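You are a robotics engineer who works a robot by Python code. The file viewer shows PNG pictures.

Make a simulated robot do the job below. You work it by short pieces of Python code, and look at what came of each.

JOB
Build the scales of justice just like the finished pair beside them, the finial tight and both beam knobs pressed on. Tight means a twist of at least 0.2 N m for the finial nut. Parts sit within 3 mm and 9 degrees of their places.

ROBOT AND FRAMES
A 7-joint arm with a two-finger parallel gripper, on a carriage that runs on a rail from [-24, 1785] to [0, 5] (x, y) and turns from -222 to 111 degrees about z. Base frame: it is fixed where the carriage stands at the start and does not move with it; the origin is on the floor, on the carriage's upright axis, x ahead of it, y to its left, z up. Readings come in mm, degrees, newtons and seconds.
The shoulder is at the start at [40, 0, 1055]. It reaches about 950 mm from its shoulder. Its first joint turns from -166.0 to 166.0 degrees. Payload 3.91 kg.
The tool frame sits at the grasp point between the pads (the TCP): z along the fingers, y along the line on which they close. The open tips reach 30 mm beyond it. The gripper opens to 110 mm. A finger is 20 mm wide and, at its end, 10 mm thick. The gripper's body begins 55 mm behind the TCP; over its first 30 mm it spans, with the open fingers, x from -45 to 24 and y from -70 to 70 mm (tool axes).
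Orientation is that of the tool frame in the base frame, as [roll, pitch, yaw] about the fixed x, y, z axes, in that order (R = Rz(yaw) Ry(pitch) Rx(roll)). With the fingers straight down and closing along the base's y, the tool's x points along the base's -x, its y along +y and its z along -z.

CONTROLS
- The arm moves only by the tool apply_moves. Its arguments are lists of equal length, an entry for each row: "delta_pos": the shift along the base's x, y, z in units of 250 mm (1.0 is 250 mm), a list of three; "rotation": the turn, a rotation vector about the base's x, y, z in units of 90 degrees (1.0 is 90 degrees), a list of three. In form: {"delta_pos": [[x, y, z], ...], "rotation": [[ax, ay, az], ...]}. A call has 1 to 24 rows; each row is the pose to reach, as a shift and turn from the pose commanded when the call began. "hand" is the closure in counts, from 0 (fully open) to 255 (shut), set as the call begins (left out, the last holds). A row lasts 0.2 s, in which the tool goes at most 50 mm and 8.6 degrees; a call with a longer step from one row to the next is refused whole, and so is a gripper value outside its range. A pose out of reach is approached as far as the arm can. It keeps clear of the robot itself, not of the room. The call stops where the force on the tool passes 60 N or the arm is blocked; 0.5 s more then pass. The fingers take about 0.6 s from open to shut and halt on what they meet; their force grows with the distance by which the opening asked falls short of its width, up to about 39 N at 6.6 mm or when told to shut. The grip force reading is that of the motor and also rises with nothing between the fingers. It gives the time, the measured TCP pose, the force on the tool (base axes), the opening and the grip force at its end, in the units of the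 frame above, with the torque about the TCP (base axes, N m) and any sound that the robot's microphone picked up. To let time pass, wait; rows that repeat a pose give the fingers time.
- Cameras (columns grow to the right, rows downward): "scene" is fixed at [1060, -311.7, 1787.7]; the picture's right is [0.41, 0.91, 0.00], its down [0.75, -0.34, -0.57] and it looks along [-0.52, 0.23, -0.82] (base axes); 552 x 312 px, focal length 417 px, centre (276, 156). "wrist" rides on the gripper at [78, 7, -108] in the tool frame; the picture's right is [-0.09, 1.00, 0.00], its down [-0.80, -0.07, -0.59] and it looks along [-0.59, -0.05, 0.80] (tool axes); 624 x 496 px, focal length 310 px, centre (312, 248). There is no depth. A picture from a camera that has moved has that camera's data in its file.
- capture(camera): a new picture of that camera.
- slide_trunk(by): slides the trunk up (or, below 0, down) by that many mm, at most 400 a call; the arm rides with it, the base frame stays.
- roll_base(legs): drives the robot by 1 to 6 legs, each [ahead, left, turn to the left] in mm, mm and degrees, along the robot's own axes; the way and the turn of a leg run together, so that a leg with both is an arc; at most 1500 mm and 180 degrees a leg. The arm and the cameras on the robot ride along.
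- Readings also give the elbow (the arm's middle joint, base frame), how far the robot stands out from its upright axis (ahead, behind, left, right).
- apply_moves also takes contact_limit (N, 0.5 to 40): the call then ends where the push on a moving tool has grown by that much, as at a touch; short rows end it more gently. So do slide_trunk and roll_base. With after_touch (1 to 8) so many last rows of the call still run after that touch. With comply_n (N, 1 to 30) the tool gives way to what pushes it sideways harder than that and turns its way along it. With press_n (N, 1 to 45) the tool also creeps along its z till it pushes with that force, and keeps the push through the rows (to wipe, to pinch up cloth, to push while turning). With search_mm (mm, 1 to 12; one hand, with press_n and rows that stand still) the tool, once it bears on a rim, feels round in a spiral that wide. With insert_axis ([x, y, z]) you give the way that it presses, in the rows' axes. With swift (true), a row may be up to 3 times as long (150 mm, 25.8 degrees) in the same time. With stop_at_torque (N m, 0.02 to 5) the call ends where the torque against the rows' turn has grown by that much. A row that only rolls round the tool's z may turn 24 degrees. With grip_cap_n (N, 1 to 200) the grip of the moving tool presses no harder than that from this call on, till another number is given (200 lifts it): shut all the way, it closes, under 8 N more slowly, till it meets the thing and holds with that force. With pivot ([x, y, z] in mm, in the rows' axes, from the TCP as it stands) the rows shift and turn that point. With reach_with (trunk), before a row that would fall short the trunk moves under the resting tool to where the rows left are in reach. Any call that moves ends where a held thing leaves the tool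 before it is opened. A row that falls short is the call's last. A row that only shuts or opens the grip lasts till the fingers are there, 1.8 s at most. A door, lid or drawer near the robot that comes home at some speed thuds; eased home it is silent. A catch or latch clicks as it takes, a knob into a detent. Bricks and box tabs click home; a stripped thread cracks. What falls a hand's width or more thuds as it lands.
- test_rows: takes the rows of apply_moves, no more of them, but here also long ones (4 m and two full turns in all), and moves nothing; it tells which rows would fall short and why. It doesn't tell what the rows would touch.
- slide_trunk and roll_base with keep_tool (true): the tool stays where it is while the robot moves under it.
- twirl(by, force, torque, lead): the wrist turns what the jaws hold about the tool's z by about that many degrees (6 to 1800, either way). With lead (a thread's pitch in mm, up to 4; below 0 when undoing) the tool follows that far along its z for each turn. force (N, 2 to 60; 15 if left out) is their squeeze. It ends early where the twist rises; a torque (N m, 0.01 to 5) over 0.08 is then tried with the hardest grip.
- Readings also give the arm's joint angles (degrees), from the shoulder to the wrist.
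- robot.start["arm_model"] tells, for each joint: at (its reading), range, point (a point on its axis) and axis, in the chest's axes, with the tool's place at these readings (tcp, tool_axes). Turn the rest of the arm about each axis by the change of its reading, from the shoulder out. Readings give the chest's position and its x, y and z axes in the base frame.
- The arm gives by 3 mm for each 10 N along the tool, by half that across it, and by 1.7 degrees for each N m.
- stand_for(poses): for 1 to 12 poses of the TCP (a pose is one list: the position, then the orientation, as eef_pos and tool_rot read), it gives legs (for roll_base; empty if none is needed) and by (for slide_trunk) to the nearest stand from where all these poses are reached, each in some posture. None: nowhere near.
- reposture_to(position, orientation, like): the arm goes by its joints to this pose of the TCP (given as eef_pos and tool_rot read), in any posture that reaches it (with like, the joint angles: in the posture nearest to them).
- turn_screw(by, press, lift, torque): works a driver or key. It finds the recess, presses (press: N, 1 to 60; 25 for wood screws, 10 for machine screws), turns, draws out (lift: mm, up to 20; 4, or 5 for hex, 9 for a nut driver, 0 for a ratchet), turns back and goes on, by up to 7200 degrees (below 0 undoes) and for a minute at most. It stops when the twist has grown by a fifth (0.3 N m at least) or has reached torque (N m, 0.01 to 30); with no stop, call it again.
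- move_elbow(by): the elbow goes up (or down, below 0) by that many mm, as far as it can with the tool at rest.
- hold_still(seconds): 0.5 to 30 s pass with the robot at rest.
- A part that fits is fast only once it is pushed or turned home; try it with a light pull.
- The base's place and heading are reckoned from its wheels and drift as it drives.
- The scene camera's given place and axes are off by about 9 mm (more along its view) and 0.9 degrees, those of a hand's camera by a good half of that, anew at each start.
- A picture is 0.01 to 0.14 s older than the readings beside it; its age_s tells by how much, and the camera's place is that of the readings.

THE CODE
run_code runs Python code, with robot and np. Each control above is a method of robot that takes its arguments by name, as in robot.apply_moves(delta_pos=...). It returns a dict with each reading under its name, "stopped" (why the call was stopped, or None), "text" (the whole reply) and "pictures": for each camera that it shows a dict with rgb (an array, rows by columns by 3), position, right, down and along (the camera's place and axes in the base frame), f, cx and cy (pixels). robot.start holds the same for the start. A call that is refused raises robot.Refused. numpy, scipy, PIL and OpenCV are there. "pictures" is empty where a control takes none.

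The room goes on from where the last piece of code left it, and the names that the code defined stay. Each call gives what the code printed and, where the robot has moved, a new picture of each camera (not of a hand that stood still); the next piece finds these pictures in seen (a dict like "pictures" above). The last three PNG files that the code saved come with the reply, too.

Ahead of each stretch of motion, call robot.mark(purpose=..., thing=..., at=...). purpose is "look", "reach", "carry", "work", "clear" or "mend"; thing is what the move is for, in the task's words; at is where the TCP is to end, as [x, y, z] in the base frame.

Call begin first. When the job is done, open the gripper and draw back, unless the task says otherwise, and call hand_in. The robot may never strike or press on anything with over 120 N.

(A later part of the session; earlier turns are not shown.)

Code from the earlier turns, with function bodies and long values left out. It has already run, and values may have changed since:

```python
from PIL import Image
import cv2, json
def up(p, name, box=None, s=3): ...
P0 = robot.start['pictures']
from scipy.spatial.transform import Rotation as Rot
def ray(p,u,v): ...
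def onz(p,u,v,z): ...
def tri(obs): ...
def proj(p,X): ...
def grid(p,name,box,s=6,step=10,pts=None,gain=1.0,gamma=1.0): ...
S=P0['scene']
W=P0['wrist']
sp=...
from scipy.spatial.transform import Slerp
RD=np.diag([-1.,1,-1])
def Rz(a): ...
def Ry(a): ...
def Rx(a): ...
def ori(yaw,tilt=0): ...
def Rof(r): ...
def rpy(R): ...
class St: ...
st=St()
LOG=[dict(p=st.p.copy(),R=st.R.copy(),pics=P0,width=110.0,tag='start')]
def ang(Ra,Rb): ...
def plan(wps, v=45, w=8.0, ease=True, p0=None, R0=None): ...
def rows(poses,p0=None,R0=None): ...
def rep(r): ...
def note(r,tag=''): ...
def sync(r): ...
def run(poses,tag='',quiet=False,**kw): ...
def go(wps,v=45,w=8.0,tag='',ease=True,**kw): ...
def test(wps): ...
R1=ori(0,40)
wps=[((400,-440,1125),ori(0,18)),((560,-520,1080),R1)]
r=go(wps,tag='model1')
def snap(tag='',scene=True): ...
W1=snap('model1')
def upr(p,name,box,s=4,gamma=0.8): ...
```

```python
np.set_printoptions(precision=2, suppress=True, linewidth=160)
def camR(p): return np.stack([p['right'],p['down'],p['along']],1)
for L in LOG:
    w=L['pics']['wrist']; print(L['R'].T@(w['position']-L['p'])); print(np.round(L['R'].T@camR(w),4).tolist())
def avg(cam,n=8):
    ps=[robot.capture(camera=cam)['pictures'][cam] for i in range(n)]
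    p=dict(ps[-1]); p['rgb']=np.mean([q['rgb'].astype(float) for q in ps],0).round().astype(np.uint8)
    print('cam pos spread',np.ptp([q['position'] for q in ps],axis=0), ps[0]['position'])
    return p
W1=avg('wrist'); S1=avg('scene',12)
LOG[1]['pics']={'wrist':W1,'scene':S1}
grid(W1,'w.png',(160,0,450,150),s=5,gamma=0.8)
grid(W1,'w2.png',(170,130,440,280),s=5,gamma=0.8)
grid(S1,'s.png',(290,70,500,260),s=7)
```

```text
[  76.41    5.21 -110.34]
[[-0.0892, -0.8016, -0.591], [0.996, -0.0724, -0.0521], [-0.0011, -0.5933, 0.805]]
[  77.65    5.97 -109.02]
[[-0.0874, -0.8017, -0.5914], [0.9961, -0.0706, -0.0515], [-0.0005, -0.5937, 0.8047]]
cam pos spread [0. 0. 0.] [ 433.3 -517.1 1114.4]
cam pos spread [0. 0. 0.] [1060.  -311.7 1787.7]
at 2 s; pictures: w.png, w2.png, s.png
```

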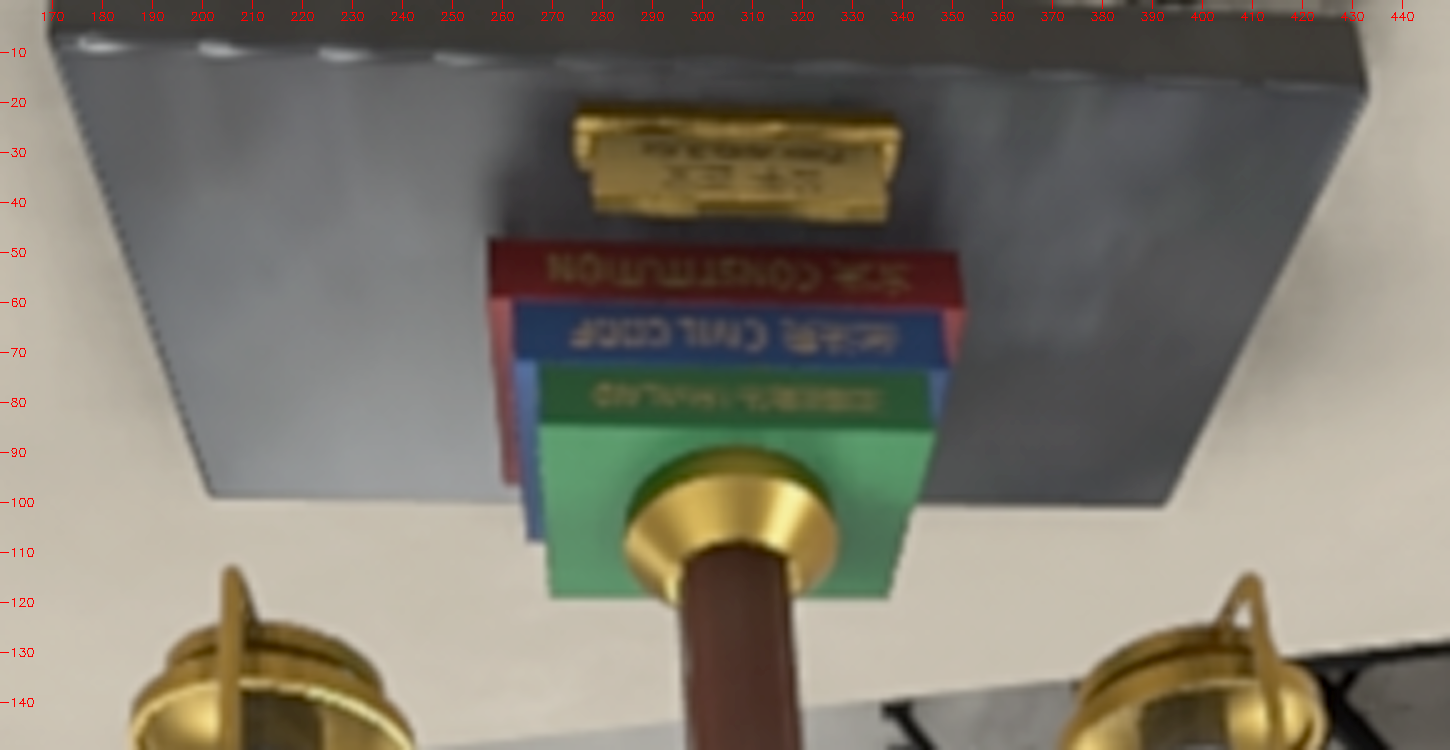

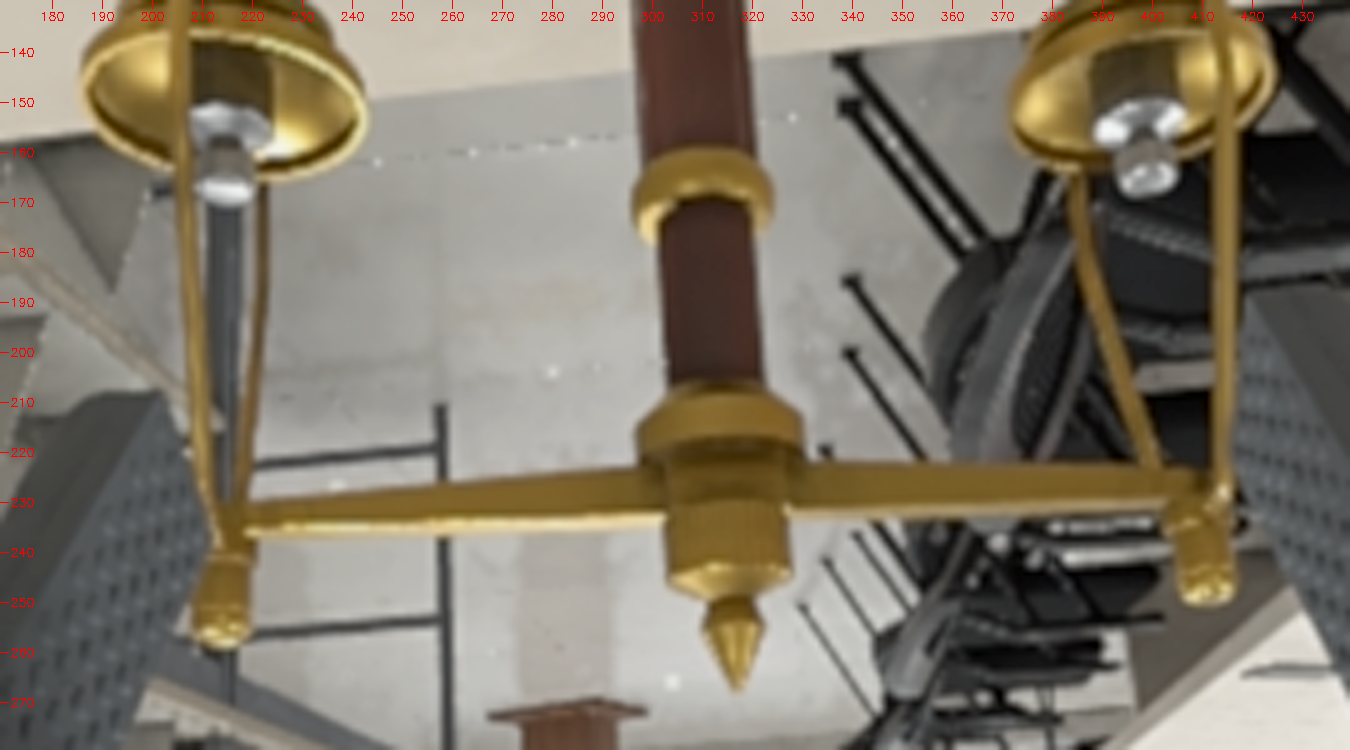

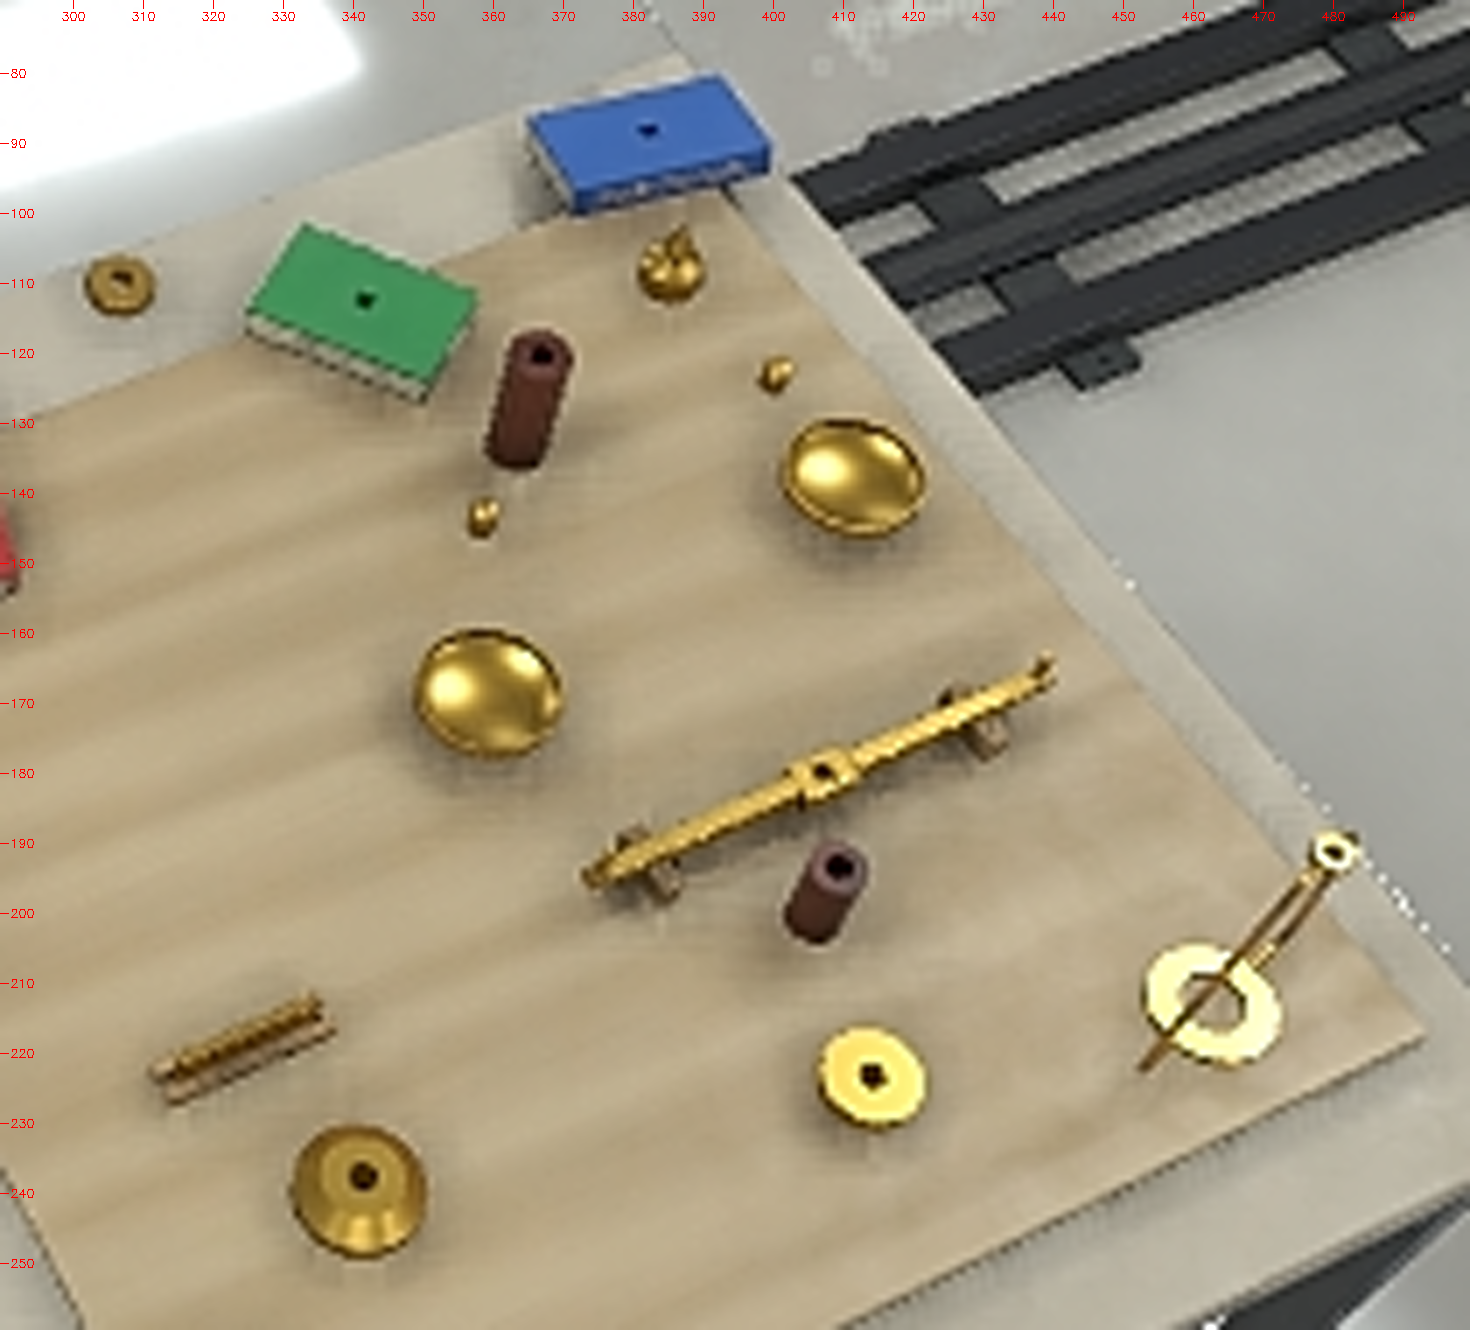

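```python
AM=robot.start['arm_model']
Q0=np.array(AM['at']); AX=np.array(AM['axis']); AX/=np.linalg.norm(AX,axis=1)[:,None]; PT=np.array(AM['point']); RNG=np.array(AM['range'])
TCP0=np.array(AM['tcp']); TA0=np.array(AM['tool_axes']).T
CH=np.array([0.6,0.1,1055.5])
def fk(q,ch=CH,full=False):
    R=np.eye(3); t=np.zeros(3); pts=[]
    for i in range(7):
        pts.append(R@PT[i]+t+ch)
        Ri=Rot.from_rotvec(AX[i]*np.radians(q[i]-Q0[i])).as_matrix()
        ti=PT[i]-Ri@PT[i]
        t=R@ti+t; R=R@Ri
    p=R@TCP0+t+ch
    return (p,R@TA0,np.array(pts)) if full else (p,R@TA0)
p,R=fk(st.last['joint angles']); print(p,rpy(R))
def toolpic(p,L=None):
    # wrist camera in the tool frame with the stated mount
    return dict(position=np.array([78.,7,-108]),right=np.array([-0.0883,0.996,-0.0008]),down=np.array([-0.8016,-0.0715,-0.5935]),along=np.array([-0.5912,-0.0518,0.8049]),f=310.1,cx=312,cy=248,rgb=p['rgb'])
T=toolpic(W)
pts=[(x,s*y,z) for s in(1,-1) for x in (10,-10) for y in (55,65) for z in (30,)]+[(10,s*55,z) for s in (1,-1) for z in (20,10,0,-10,-20,-30)]+[(24,y,-55) for y in (-70,-35,0,35,70)]
grid(W,'w.png',(380,160,580,380),s=6,pts=proj(T,pts),gamma=0.6)
grid(W1,'w2.png',(50,180,250,400),s=6,pts=proj(T,pts),gamma=0.6)
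grid(S1,'s.png',(0,60,130,240),s=7,gamma=0.7)
```

```text
[ 563.2  -522.92 1081.21] [ 179.67   39.67 -179.92]
at 2 s; pictures: w.png, w2.png, s.png
```

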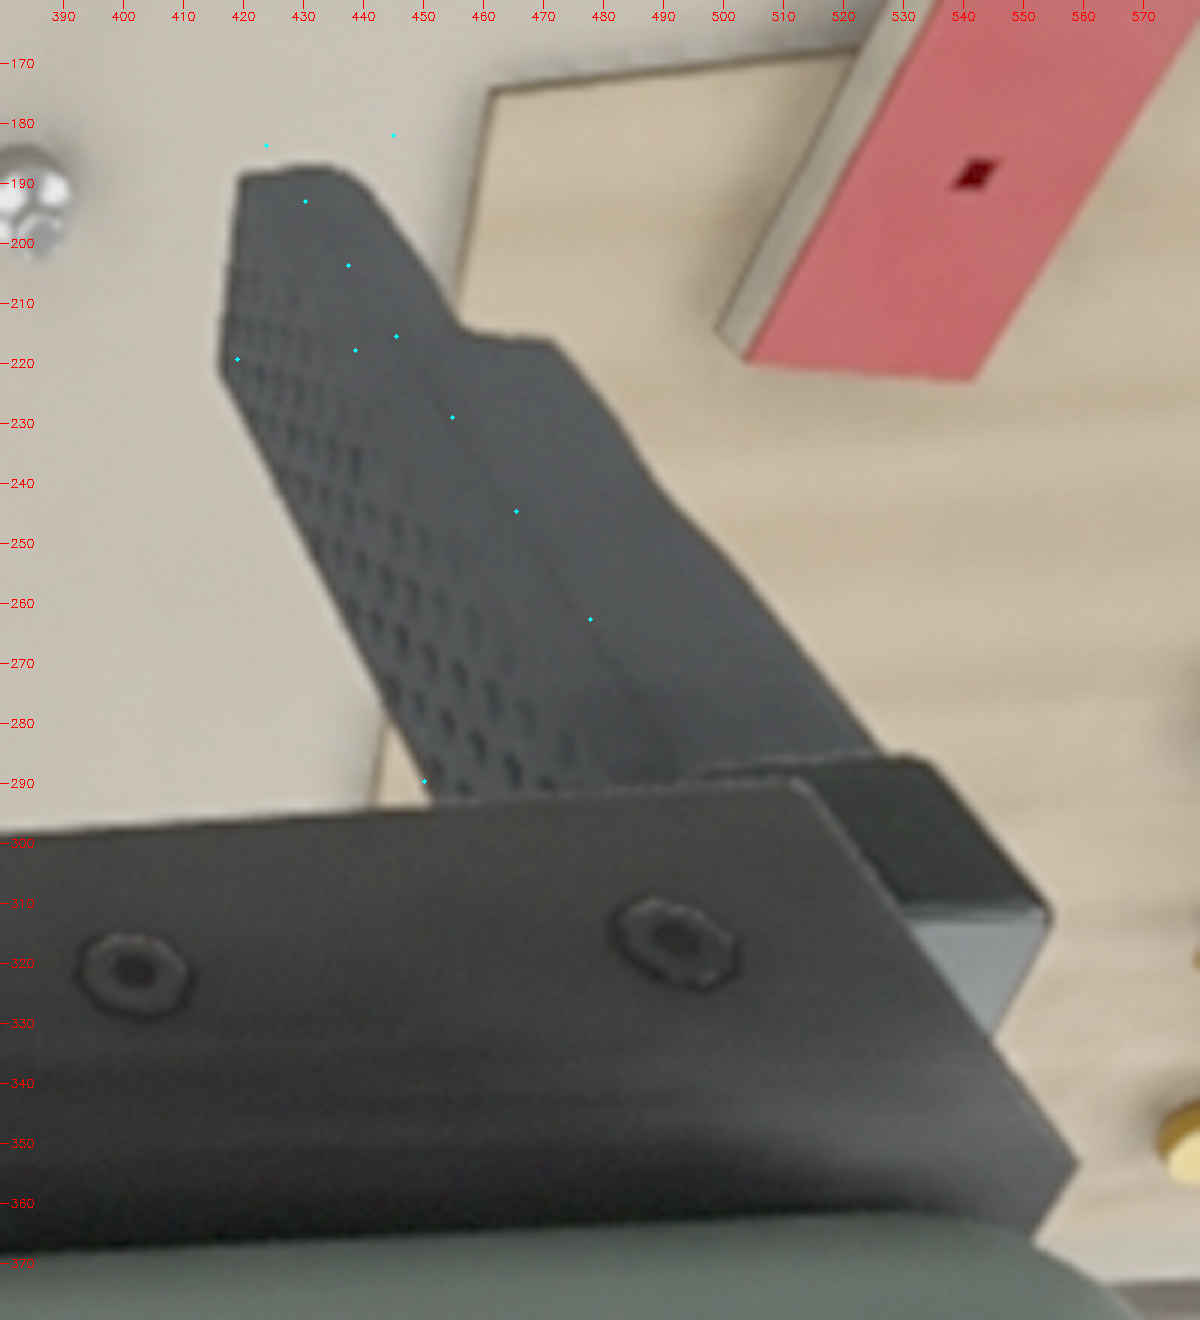

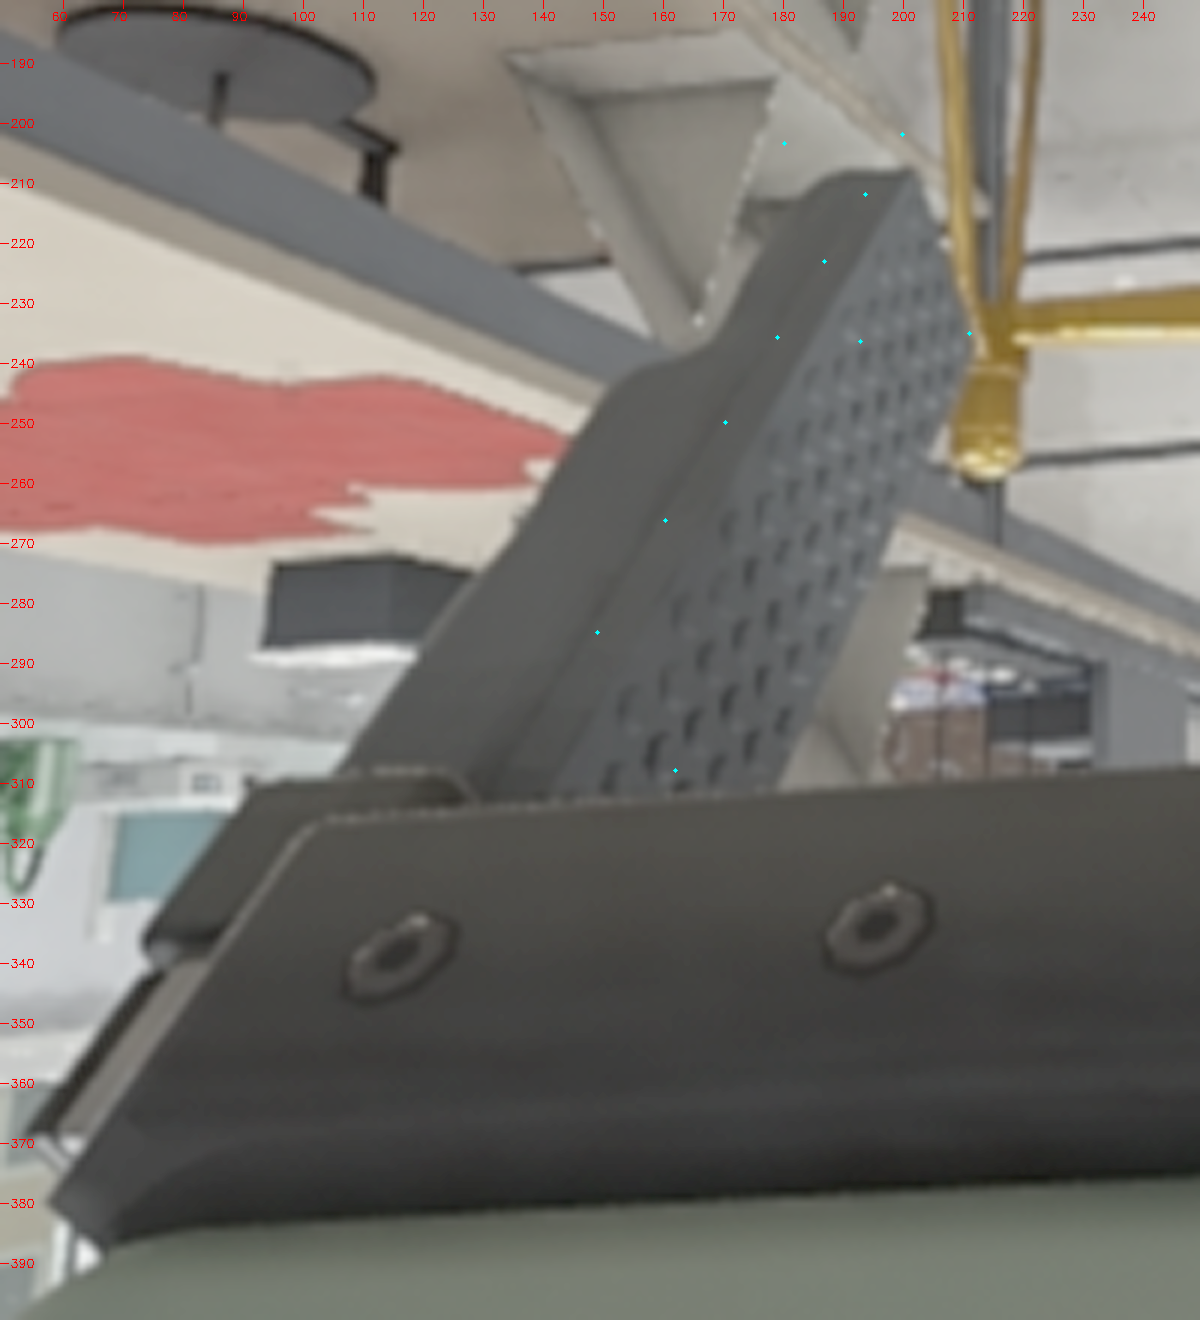

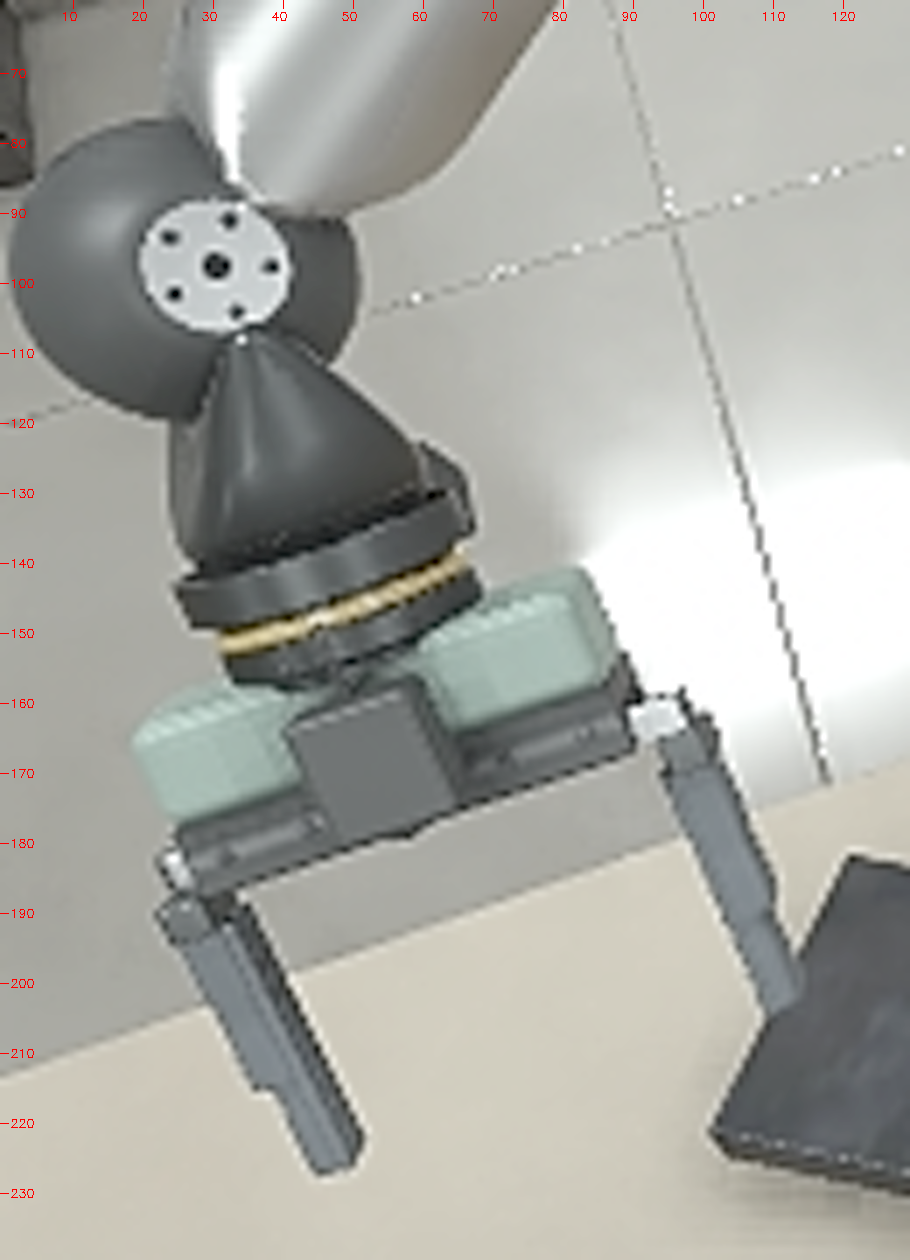

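```python
cs=[(170,7),(433,17.5),(393,100.5),(201.5,98.5)]
for z in (820,827,834):
    C=np.array([onz(W1,u,v,z) for u,v in cs]); print(z,C[:,:2].tolist(),[round(float(np.linalg.norm(C[i]-C[(i+1)%4])),1) for i in range(4)],C.mean(0))
def onaxis(p,u,v,xy):
    o,d=ray(p,u,v); t=((np.array(xy)-o[:2])@d[:2])/(d[:2]@d[:2]); return o+t*d
C=np.array([onz(W1,u,v,827) for u,v in cs]); c0=C.mean(0)
def pair(p,a,b,xy):
    A=onaxis(p,*a,xy);B=onaxis(p,*b,xy); return 'z %.1f d %.1f c %s'%((A[2]+B[2])/2,np.linalg.norm(A-B),((A+B)/2)[:2])
for n,a,b in [('foot rim top',(284.5,108),(327,107)),('col low',(296,117),(317.5,115)),('collar',(296,171),(324.3,169)),('col up',(302,190),(321.3,190)),('cap',(297,220),(330,217.5)),('nut',(303,244),(328,242.5)),('tip',(317,268),(317,268)),('knobs',(214,259),(411,250.5)),('beam top',(219,236),(405,229.5)),('pan rim L',(186,148),(243,153)),('pan rim R',(371.5,153),(425,143))]:
    print(n,pair(W1,a,b,c0[:2]))
print(tri([(S1,96.5,289),(W1,315.5,243.5)]),tri([(S1,37,301),(W1,214,255)]),tri([(S1,151.5,274.3),(W1,411,247)]),tri([(S1,186,275.5),(W1,433,17.5)]))
```

```text
820 [[650.8782873372884, -645.6287075377068], [689.7823485984413, -392.77297250935777], [807.5007672449044, -410.7860335557628], [768.7848408740851, -664.9887992099585]] [255.8, 119.1, 257.1, 119.5] [ 729.24 -528.54  820.  ]
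827 [[645.7048905595676, -642.5726581057639], [683.6839231901903, -395.72911786409446], [798.6033305237279, -413.3138792252929], [760.8079594674323, -661.4724215113522]] [249.7, 116.3, 251.0, 116.6] [ 722.2  -528.27  827.  ]
834 [[640.5314937818467, -639.5166086738212], [677.5854977819394, -398.6852632188312], [789.7058938025516, -415.84172489482296], [752.8310780607794, -657.9560438127457]] [243.7, 113.4, 244.9, 113.8] [ 715.16 -528.    834.  ]
foot rim top z 886.9 d 45.8 c [ 720.37 -528.47]
col low z 896.5 d 23.2 c [ 721.75 -528.01]
collar z 960.5 d 29.0 c [ 721.48 -528.11]
col up z 982.4 d 19.4 c [ 721.89 -527.92]
cap z 1013.2 d 32.4 c [ 721.3  -527.91]
nut z 1038.1 d 24.1 c [ 721.72 -527.53]
tip z 1062.2 d 0.0 c [ 722.22 -527.65]
knobs z 1055.4 d 170.3 c [ 694.36 -529.61]
beam top z 1034.9 d 164.9 c [ 696.35 -529.13]
pan rim L z 950.7 d 54.9 c [ 687.07 -613.39]
pan rim R z 958.9 d 51.9 c [ 697.   -445.01]
(array([ 716.97, -519.38, 1037.49]), [8.2, 8.2]) (array([ 697.9 , -612.78, 1046.06]), [5.4, 5.4]) (array([ 737.29, -423.12, 1044.29]), [10.3, 10.3]) (array([ 680.33, -382.47,  826.52]), [13.5, 13.5])
at 2 s; pictures: none, as the robot has not moved
```

```python
robot.mark(purpose='look',thing='rod on the base',at=[468,-430,1098])
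r=go([((500,-470,1100),ori(0,20)),((468,-425,1098),ori(0,3))],tag='rod1')
def snap(tag='',n=5,scene=True):
    ps=[robot.capture(camera='wrist')['pictures']['wrist'] for i in range(n+1)][1:]
    w=dict(ps[-1]); w['rgb']=np.mean([q['rgb'].astype(float) for q in ps],0).round().astype(np.uint8)
    pics={'wrist':w}
    if scene:
        ps=[robot.capture(camera='scene')['pictures']['scene'] for i in range(n)]
        s=dict(ps[-1]); s['rgb']=np.mean([q['rgb'].astype(float) for q in ps],0).round().astype(np.uint8); pics['scene']=s
    rr=st.last
    LOG.append(dict(p=np.array(rr['eef_pos']),R=Rof(rr),pics=pics,width=rr['width'],tag=tag,q=rr['joint angles'],cp=st.p.copy(),cR=st.R.copy(),ch=np.array(rr['chest position'])))
    L=LOG[-1]
    print('snap',len(LOG)-1,tag,'cam in tool',L['R'].T@(w['position']-L['p']),'fk',fk(L['q'],L['ch'])[0])
    return w
W2=snap('rod1')
grid(W2,'w.png',(160,0,560,300),s=4,step=20,gamma=0.7)
```

```text
t 4.0 pos [469.5, -426.2, 1098.5] rot [179.9, 3.1, -179.9] F [-0.2, -0.2, 0.2] T [0.03, -0.02, -0.01] w 110.0 ff 0.1 stopped None
   q [43.2, 33.2, -4.0, 70.8, 4.7, 74.0, -47.8] elbow [211.6, -163.3, 1352.8] trunk [-500.0, 90.0] {"joints allow a turn about the tool's z of": [240.0, -140.0]}
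   cmd [ 468. -425. 1098.] err [ 1.5 -1.2  0.5] rot err 0.18 log 1
snap 2 rod1 cam in tool [  78.14    6.54 -108.47] fk [ 469.76 -427.1  1098.23]
at 4 s; pictures: scene, wrist, w.png
```

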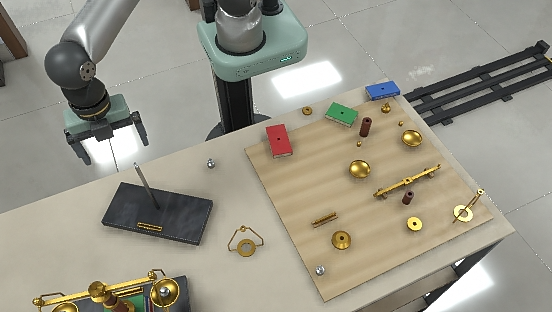

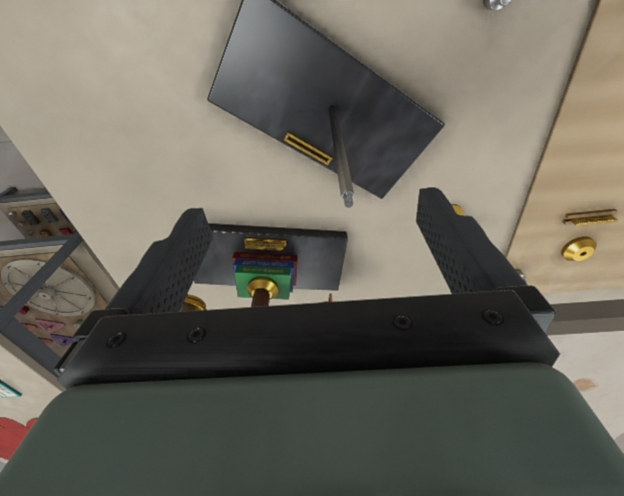

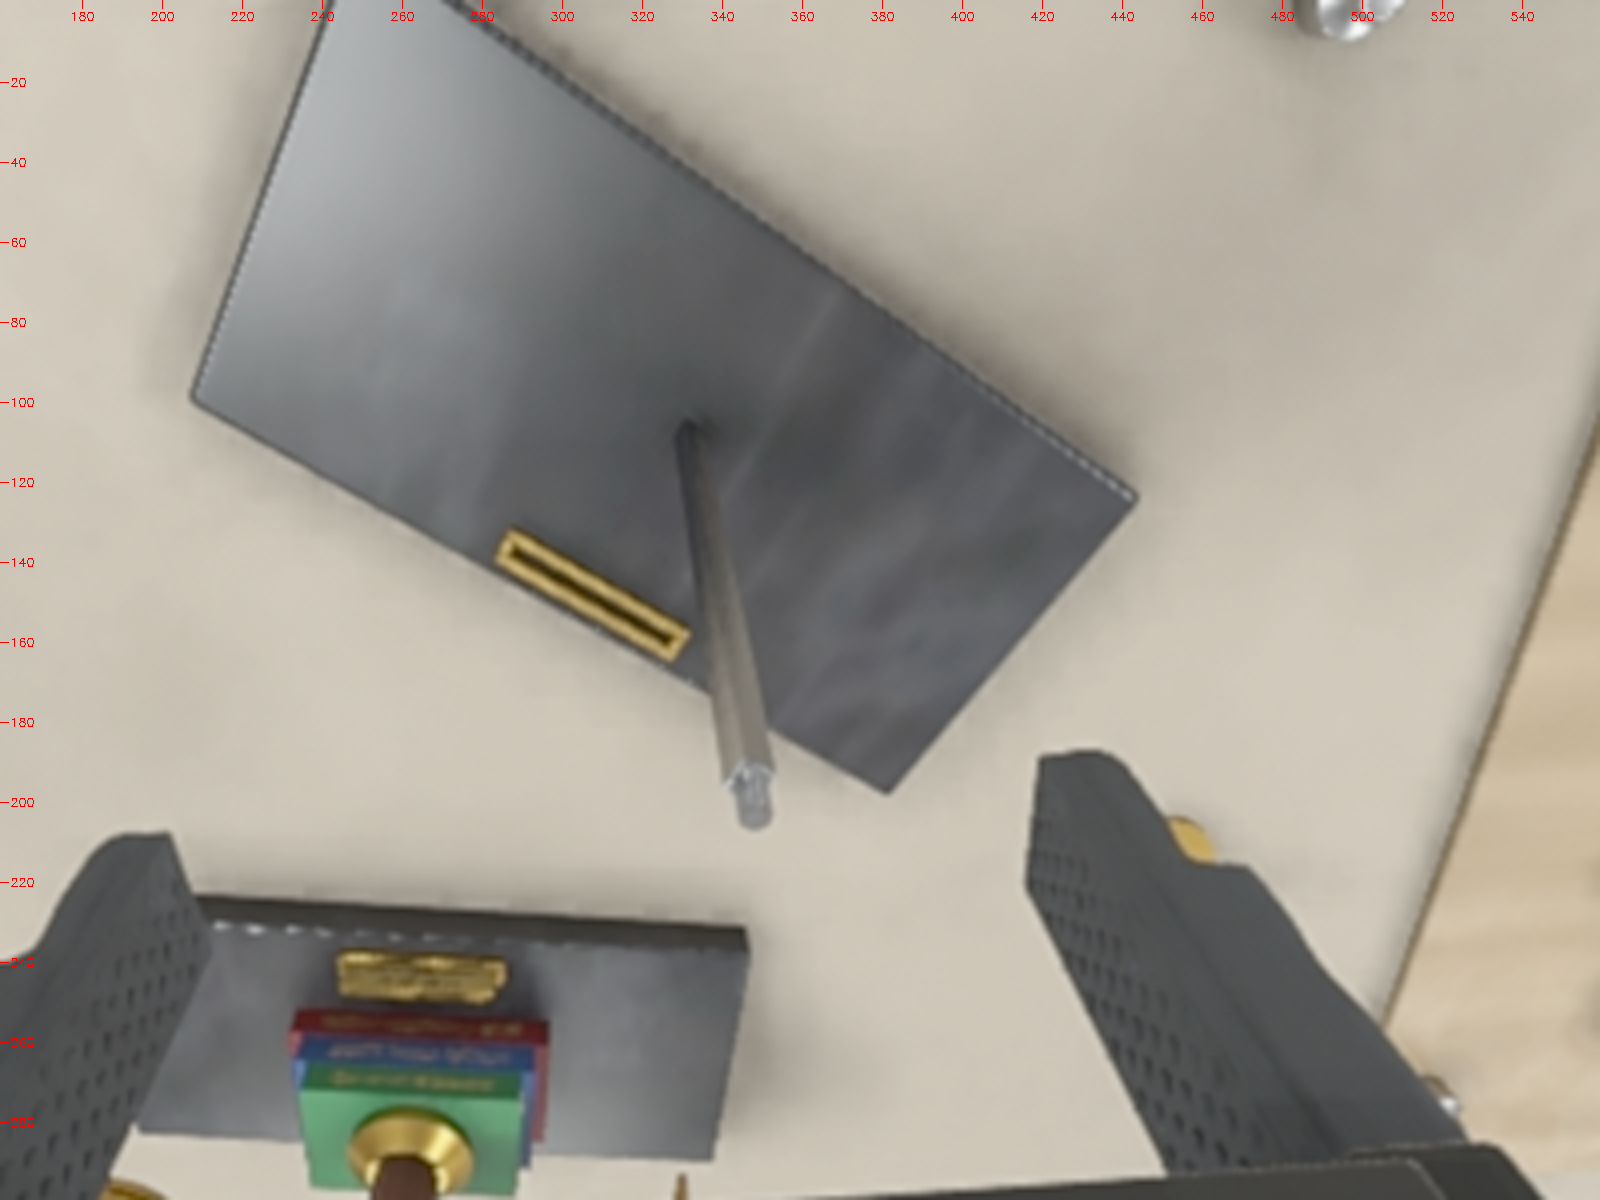

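```python
def tiles(items,name,h=10,s=12,cols=5,gamma=0.7):
    # items: (pic,u,v,label): crop centred on (u,v) with a small cross there
    ts=[]
    for p,u,v,lab in items:
        M=np.array([[s,0,(h-u)*s],[0,s,(h-v)*s]],float)
        t=cv2.warpAffine(p['rgb'],M,(2*h*s,2*h*s),flags=cv2.INTER_CUBIC)
        t=(255*(t/255.)**gamma).astype(np.uint8).copy(); c=h*s
        for k in range(-h+1,h):
            L=8 if k%5==0 else 4
            cv2.line(t,(c+k*s,0),(c+k*s,L),(255,0,0),1); cv2.line(t,(0,c+k*s),(L,c+k*s),(255,0,0),1)
        cv2.line(t,(c-4,c),(c+4,c),(0,255,255),1); cv2.line(t,(c,c-4),(c,c+4),(0,255,255),1)
        cv2.putText(t,'%s %.1f,%.1f'%(lab,u,v),(12,2*c-6),cv2.FONT_HERSHEY_SIMPLEX,0.45,(255,0,255),1)
        t[-1]=255;t[:,-1]=255; ts.append(t)
    while len(ts)%cols: ts.append(np.zeros_like(ts[0]))
    Image.fromarray(np.vstack([np.hstack(ts[i:i+cols]) for i in range(0,len(ts),cols)])).save(name)
W0=W; S2=LOG[2]['pics']['scene']
it=[(W0,209,185.5,'0 bA'),(W0,360,263,'0 bB'),(W0,273,257,'0 foot'),(W0,461.3,174.3,'0 brd'),(W0,542,188.5,'0 redh'),
(W2,207.3,99,'2 bD'),(W2,444,123.5,'2 bB'),(W2,381.5,197.5,'2 bC'),(W2,332,107.5,'2 foot'),(W2,348,202.5,'2 tip'),
(W2,346.5,236.5,'2 m1'),(W2,337.3,289.3,'2 m2'),(W2,193.5,282,'2 m3'),(W2,235,271.5,'2 g0'),(W2,290.5,274,'2 g1'),
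(W1,170,7,'1 m0'),(W1,433,17.5,'1 m1'),(W1,393,100.5,'1 m2'),(W1,201.5,98.5,'1 m3'),(W1,267,84,'1 g0'),(W1,346.3,86,'1 g1'),
(W2,346,193,'2 sh'),(W0,503.3,220,'0 r'),(W0,542,222.5,'0 r'),(W0,585,151.5,'0 r')]
tiles(it,'a.png')
it=[(S2,121.3,182,'bA'),(S2,212.5,200,'bB'),(S2,198.5,241.5,'bC'),(S2,101.5,221,'bD'),(S2,158.3,208.5,'foot'),(S2,134.5,163,'tip'),(S2,185.5,275.3,'m1'),(S2,244.3,148.5,'brd'),(S2,278.3,138.5,'redh'),(S2,143,294.3,'g1'),
(S2,265.3,127,'r'),(S2,283.5,123.7,'r'),(S2,292,152,'r'),(S2,273,155,'r'),(S2,324.3,302,'brd2'),(S2,493,217,'brd3')]
tiles(it,'b.png',h=8,s=15)
```

```text
at 4 s; pictures: a.png, b.png
```

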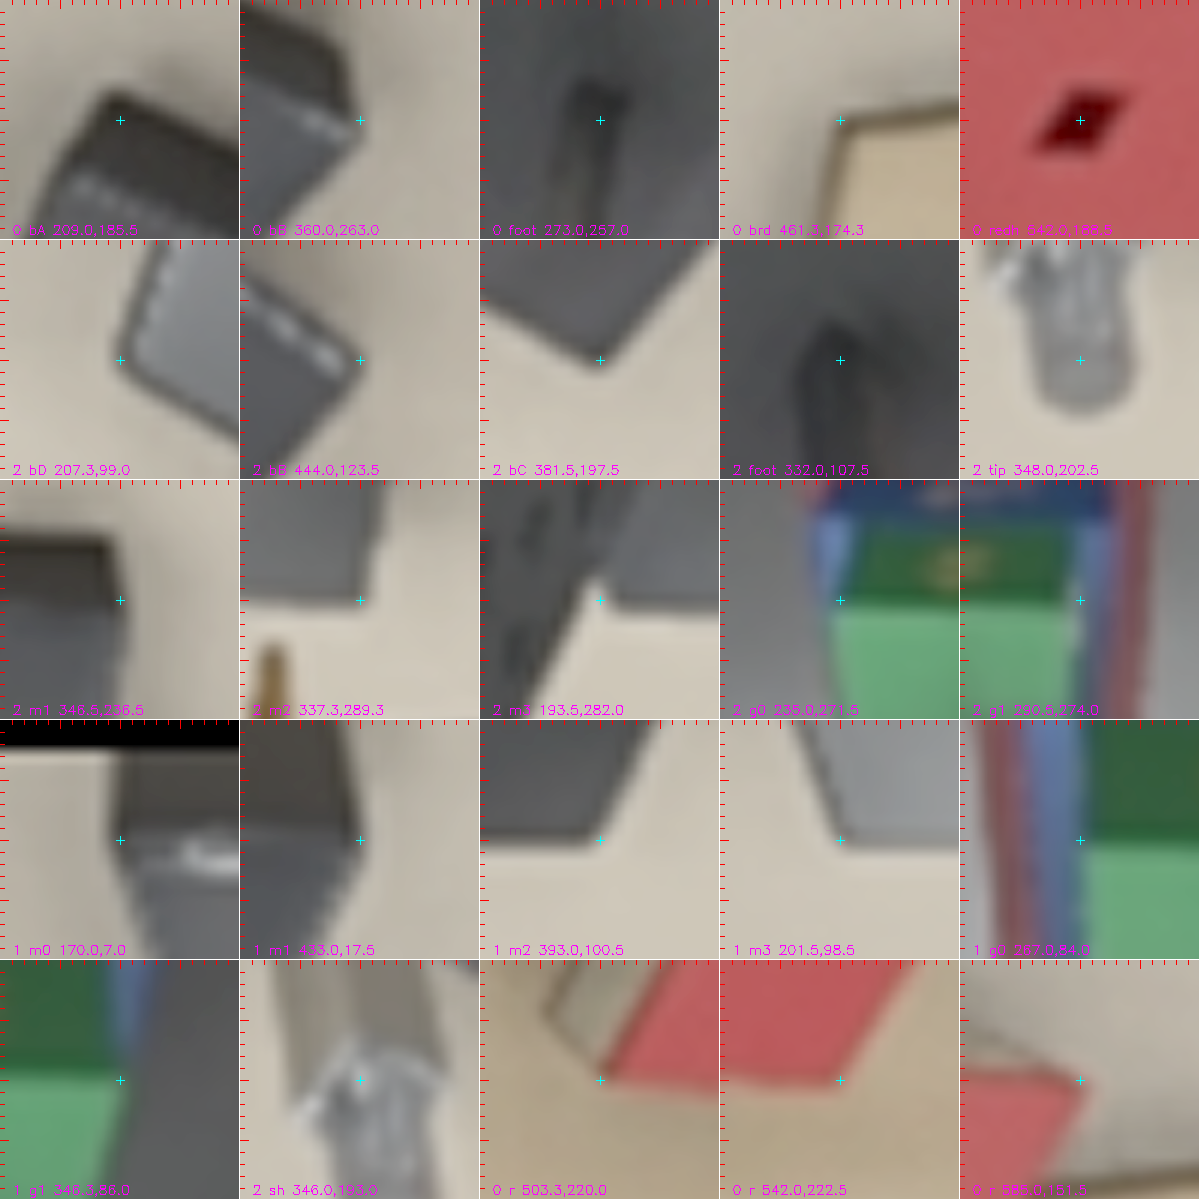

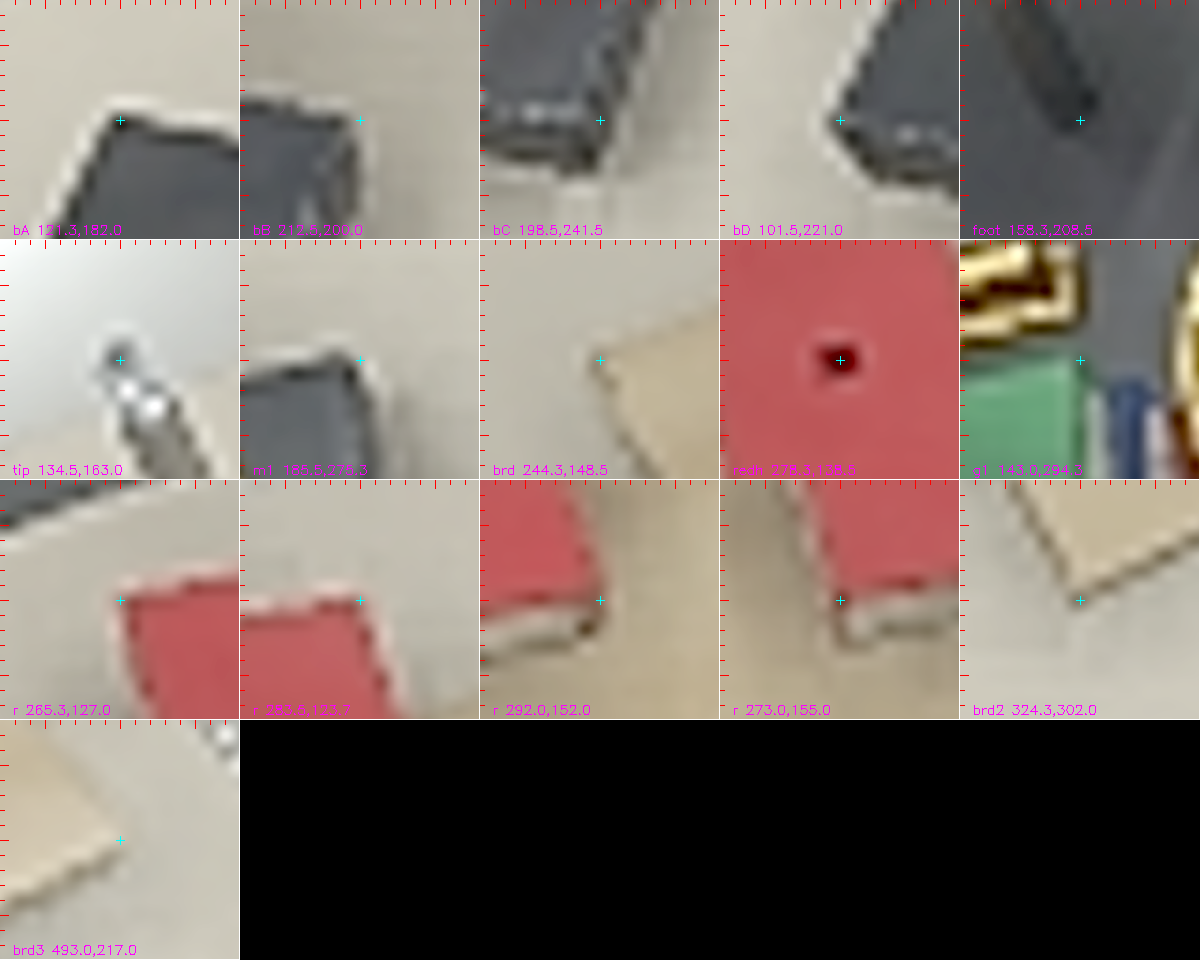

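```python
from scipy.optimize import least_squares
M0=np.array([78.,7,-108]); 
def orth(M):
    u,s,vt=np.linalg.svd(M); return u@vt
RM0=orth(np.mean([L['R'].T@camR(L['pics']['wrist']) for L in LOG],0))
LOG[0]['q']=robot.start['joint angles']; LOG[0]['ch']=CH; LOG[1]['ch']=np.array([0.5,0.3,1055.5])
def toolpose(i):
    L=LOG[i]; w=L['pics']['wrist']
    Rc=orth(camR(w))@RM0.T; pc=w['position']-Rc@M0
    pf,Rf=fk(L['q'],L['ch'])
    return (L['p']+pc+pf)/3, orth(L['R']+Rc+0.5*Rf)
OBS=[]  # (view,name,u,v,sigma); view 's' is the scene camera
def ob(view,**kw):
    for n,uv in kw.items():
        OBS[:]=[o for o in OBS if not(o[0]==view and o[1]==n)]
        OBS.append((view,n,uv[0],uv[1],uv[2] if len(uv)>2 else 0.4))
ob(0,bA=(205.3,189.3,0.7),bB=(360.8,264.2,0.5),foot=(273,256,0.8),brd=(461,174.3,0.6),redh=(542,188.6),r3=(502.9,220.3),r2=(541.8,223.2),r1=(586.1,151.6))
ob(2,bD=(206.6,99.6),bB=(444.6,123.8),bC=(381.5,198.7),foot=(332,107.8,0.8),tip=(348.3,203.5),m1=(347.2,237,0.6),m2=(337.5,290),m3=(194.2,282.9,0.6),g0=(234.2,271.7),g1=(290.2,274.9))
ob(1,m0=(169,6.5,0.7),m1=(433.6,17.7,0.7),m2=(392.8,101.2),m3=(201.3,99.3),g0=(267.3,84.2),g1=(347,85.9))
ob('s',bA=(120.8,181.4),bB=(212,200),bC=(198.3,241.8,0.6),bD=(100.6,221.2),foot=(157.7,207.7,0.6),tip=(134.4,162.8),m1=(184.9,274.7),brd=(243.6,148.4),redh=(278.15,138.5,0.25),g1=(143,293.9),r0=(265.2,126.8),r1=(283.6,123.5),r2=(292.2,151.8),r3=(273,155))
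TOOLOBS=[((10,55,30),(419.3,188.7)),((-10,55,30),(416.2,221.8)),((10,-55,30),(201.3,207.7))]
SAMEZ=[['bA','bB','bC','bD','foot','m0','m1','m2','m3'],['redh','r0','r1','r2','r3'],['g0','g1']]
SAMEXY=[('foot','tip')]
CAL=dict(w=np.zeros(6),s=np.zeros(6),v={},k=0.0,X={})
SC=dict(position=np.array(S['position']),R=orth(camR(S)),f=S['f'])
def mkcam(pos,R,f,cx,cy,rgb=None): return dict(position=pos,right=R[:,0],down=R[:,1],along=R[:,2],f=f,cx=cx,cy=cy,rgb=rgb)
def dR(v): return Rot.from_rotvec(np.radians(v)).as_matrix()
def mount(w=None):
    w=CAL['w'] if w is None else w
    return M0+w[:3], dR(w[3:])@RM0
def wcam(i,w=None,dv=None,tp=None):
    p,R=toolpose(i) if tp is None else tp
    dv=CAL['v'].get(i,np.zeros(6)) if dv is None else dv
    p=p+dv[:3]; R=dR(dv[3:])@R; m,Rm=mount(w)
    return mkcam(p+R@m,R@Rm,310.1,311.5,247.5,LOG[i]['pics']['wrist']['rgb'])
def tcam(i=-1,w=None):
    m,Rm=mount(w); return mkcam(m,Rm,310.1,311.5,247.5,LOG[i]['pics']['wrist']['rgb'])
def scam(i=-1,s=None):
    s=CAL['s'] if s is None else s
    return mkcam(SC['position']+s[:3],dR(s[3:])@SC['R'],SC['f'],275.5,155.5,LOG[i]['pics']['scene']['rgb'] if 'scene' in LOG[i]['pics'] else None)
ZPRI={}
def BA(toolsig=1.5,verbose=True,show=None):
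    names=sorted({o[1] for o in OBS}); views=sorted({o[0] for o in OBS if o[0]!='s'})
    TP={i:toolpose(i) for i in views}
    X0=[]
    for n in names:
        if n in CAL['X']: X0.append(CAL['X'][n]); continue
        oo=[((scam() if o[0]=='s' else wcam(o[0])),o[2],o[3]) for o in OBS if o[1]==n]
        X0.append(tri(oo)[0] if len(oo)>1 else onz(*oo[0],827))
    x0=np.r_[CAL['w'],CAL['s'],np.concatenate([CAL['v'].get(i,np.zeros(6)) for i in views]),np.ravel(X0)]
    nv=len(views); idx={n:k for k,n in enumerate(names)}
    byv={v:[o for o in OBS if o[0]==v] for v in views+['s']}
    arr={v:(np.array([idx[o[1]] for o in oo]),np.array([o[2:4] for o in oo]),np.array([o[4] for o in oo])) for v,oo in byv.items()}
    def res(x,det=False):
        w=x[:6];s=x[6:12];dv=x[12:12+6*nv].reshape(nv,6);X=x[12+6*nv:].reshape(-1,3)
        out=[];D={}
        for k,v in enumerate(views+['s']):
            c=scam(0,s) if v=='s' else wcam(v,w,dv[k],TP[v])
            ii,uv,sg=arr[v]; e=proj(c,X[ii])-uv; D[v]=e; out.append((e/sg[:,None]).ravel())
        tc=tcam(0,w); e=proj(tc,np.array([t[0] for t in TOOLOBS],float))-np.array([t[1] for t in TOOLOBS]); D['tool']=e
        out.append(e.ravel()/toolsig)
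        out+= [w[:3]/3.5,w[3:]/0.4,s[:3]/8,s[3:]/0.8,(dv[:,:3]/0.5).ravel(),(dv[:,3:]/0.06).ravel()]
        for g in SAMEZ:
            z=X[[idx[n] for n in g if n in idx],2]
            if len(z)>1: out.append((z-z.mean())/0.2)
        for a,b in SAMEXY:
            if a in idx and b in idx: out.append((X[idx[a],:2]-X[idx[b],:2])/0.2)
        for n,(z,sg) in ZPRI.items(): out.append([(X[idx[n],2]-z)/sg])
        out.append((X[:,2]-827)/500)
        return D if det else np.concatenate(out)
    sol=least_squares(res,x0,loss='soft_l1',f_scale=2.0)
    x=sol.x; CAL['w']=x[:6];CAL['s']=x[6:12]
    for k,v in enumerate(views): CAL['v'][v]=x[12+6*k:18+6*k]
    X=x[12+6*nv:].reshape(-1,3); CAL['X']={n:X[idx[n]] for n in names}
    cov=np.linalg.inv(sol.jac.T@sol.jac); sd=np.sqrt(np.diag(cov))
    D=res(x,True)
    print('cost',round(sol.cost,1),'n',len(sol.fun)-len(x)); print('wrist',CAL['w'],'sd',sd[:6]); print('scene',CAL['s'],'sd',sd[6:12]); print('tool res',D['tool'].ravel())
    if verbose:
        for k,v in enumerate(views+['s']):
            print(v,CAL['v'].get(v,''),' '.join('%s(%.1f,%.1f)'%(o[1],*e) for o,e in zip(byv[v],D[v]) if np.hypot(*e)>0.7))
    for n in (names if show is None else show): print(n,X[idx[n]],'sd',sd[12+6*nv+3*idx[n]:15+6*nv+3*idx[n]])
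BA(toolsig=100,show=['foot','tip'])
BA()
```

```text
cost 13.3 n 64
wrist [ 4.03  1.43 -5.81  0.29  0.02  0.64] sd [2.46 3.4  1.89 0.17 0.25 0.17]
scene [ 7.59 -8.14  1.36 -0.42 -0.3   0.64] sd [5.92 5.06 4.69 0.22 0.31 0.23]
tool res [ 0.31 -3.99 -0.56 -2.94  4.45 -4.08]
0 [-0.   -0.13 -0.07 -0.01  0.   -0.01] foot(-0.0,-0.9)
1 [-0.12  0.14 -0.13  0.01  0.02  0.  ] 
2 [ 0.09  0.02  0.2  -0.   -0.02  0.  ] foot(-0.7,-0.3)
s  bC(-1.2,0.5)
foot [ 489.24 -404.78  821.95] sd [2.66 3.5  3.33]
tip [ 489.22 -404.81 1035.64] sd [2.65 3.49 2.68]
cost 15.5 n 64
wrist [ 4.91  2.21 -3.31  0.27 -0.06  0.58] sd [0.82 0.71 1.11 0.16 0.25 0.15]
scene [ 9.13 -6.91  0.21 -0.41 -0.29  0.66] sd [5.86 4.25 4.66 0.21 0.31 0.22]
tool res [-0.34 -0.4  -1.24  0.66  1.84 -0.64]
0 [ 0.01 -0.14 -0.06 -0.01 -0.   -0.01] foot(-0.1,-1.0)
1 [-0.37  0.16 -0.33  0.01  0.04  0.01] 
2 [ 0.32  0.    0.4  -0.01 -0.04  0.01] foot(-0.7,-0.4) m1(-0.1,0.7)
s  bC(-1.1,0.5)
bA [ 369.94 -475.3   819.24] sd [1.68 1.38 2.33]
bB [ 521.7  -267.56  819.21] sd [1.62 1.28 2.33]
bC [ 620.02 -338.78  819.24] sd [2.01 1.29 2.34]
bD [ 466.81 -547.23  819.24] sd [1.66 1.38 2.34]
brd [ 389.45 -129.41  802.22] sd [1.71 1.66 2.87]
foot [ 489.4  -403.82  819.28] sd [1.5  0.74 2.34]
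g0 [ 695.52 -564.62  868.89] sd [2.59 1.11 2.11]
g1 [ 710.29 -481.6   868.89] sd [2.47 0.99 2.09]
m0 [ 643.38 -644.27  819.25] sd [2.45 1.73 2.34]
m1 [ 686.25 -389.97  819.24] sd [2.24 1.22 2.33]
m2 [ 805.95 -410.04  819.25] sd [3.16 1.39 2.34]
m3 [ 763.02 -664.89  819.25] sd [3.34 1.77 2.34]
r0 [355.4  -46.45 821.75] sd [2.25 2.23 2.57]
r1 [364.81   8.73 821.74] sd [1.68 2.11 2.56]
r2 [467.31 -10.17 821.73] sd [1.92 2.1  2.56]
r3 [456.97 -66.25 821.73] sd [1.84 1.84 2.56]
redh [410.64 -28.52 821.8 ] sd [1.72 1.94 2.56]
tip [ 489.37 -403.85 1032.84] sd [1.49 0.71 1.86]
at 4 s; pictures: none, as the robot has not moved
```

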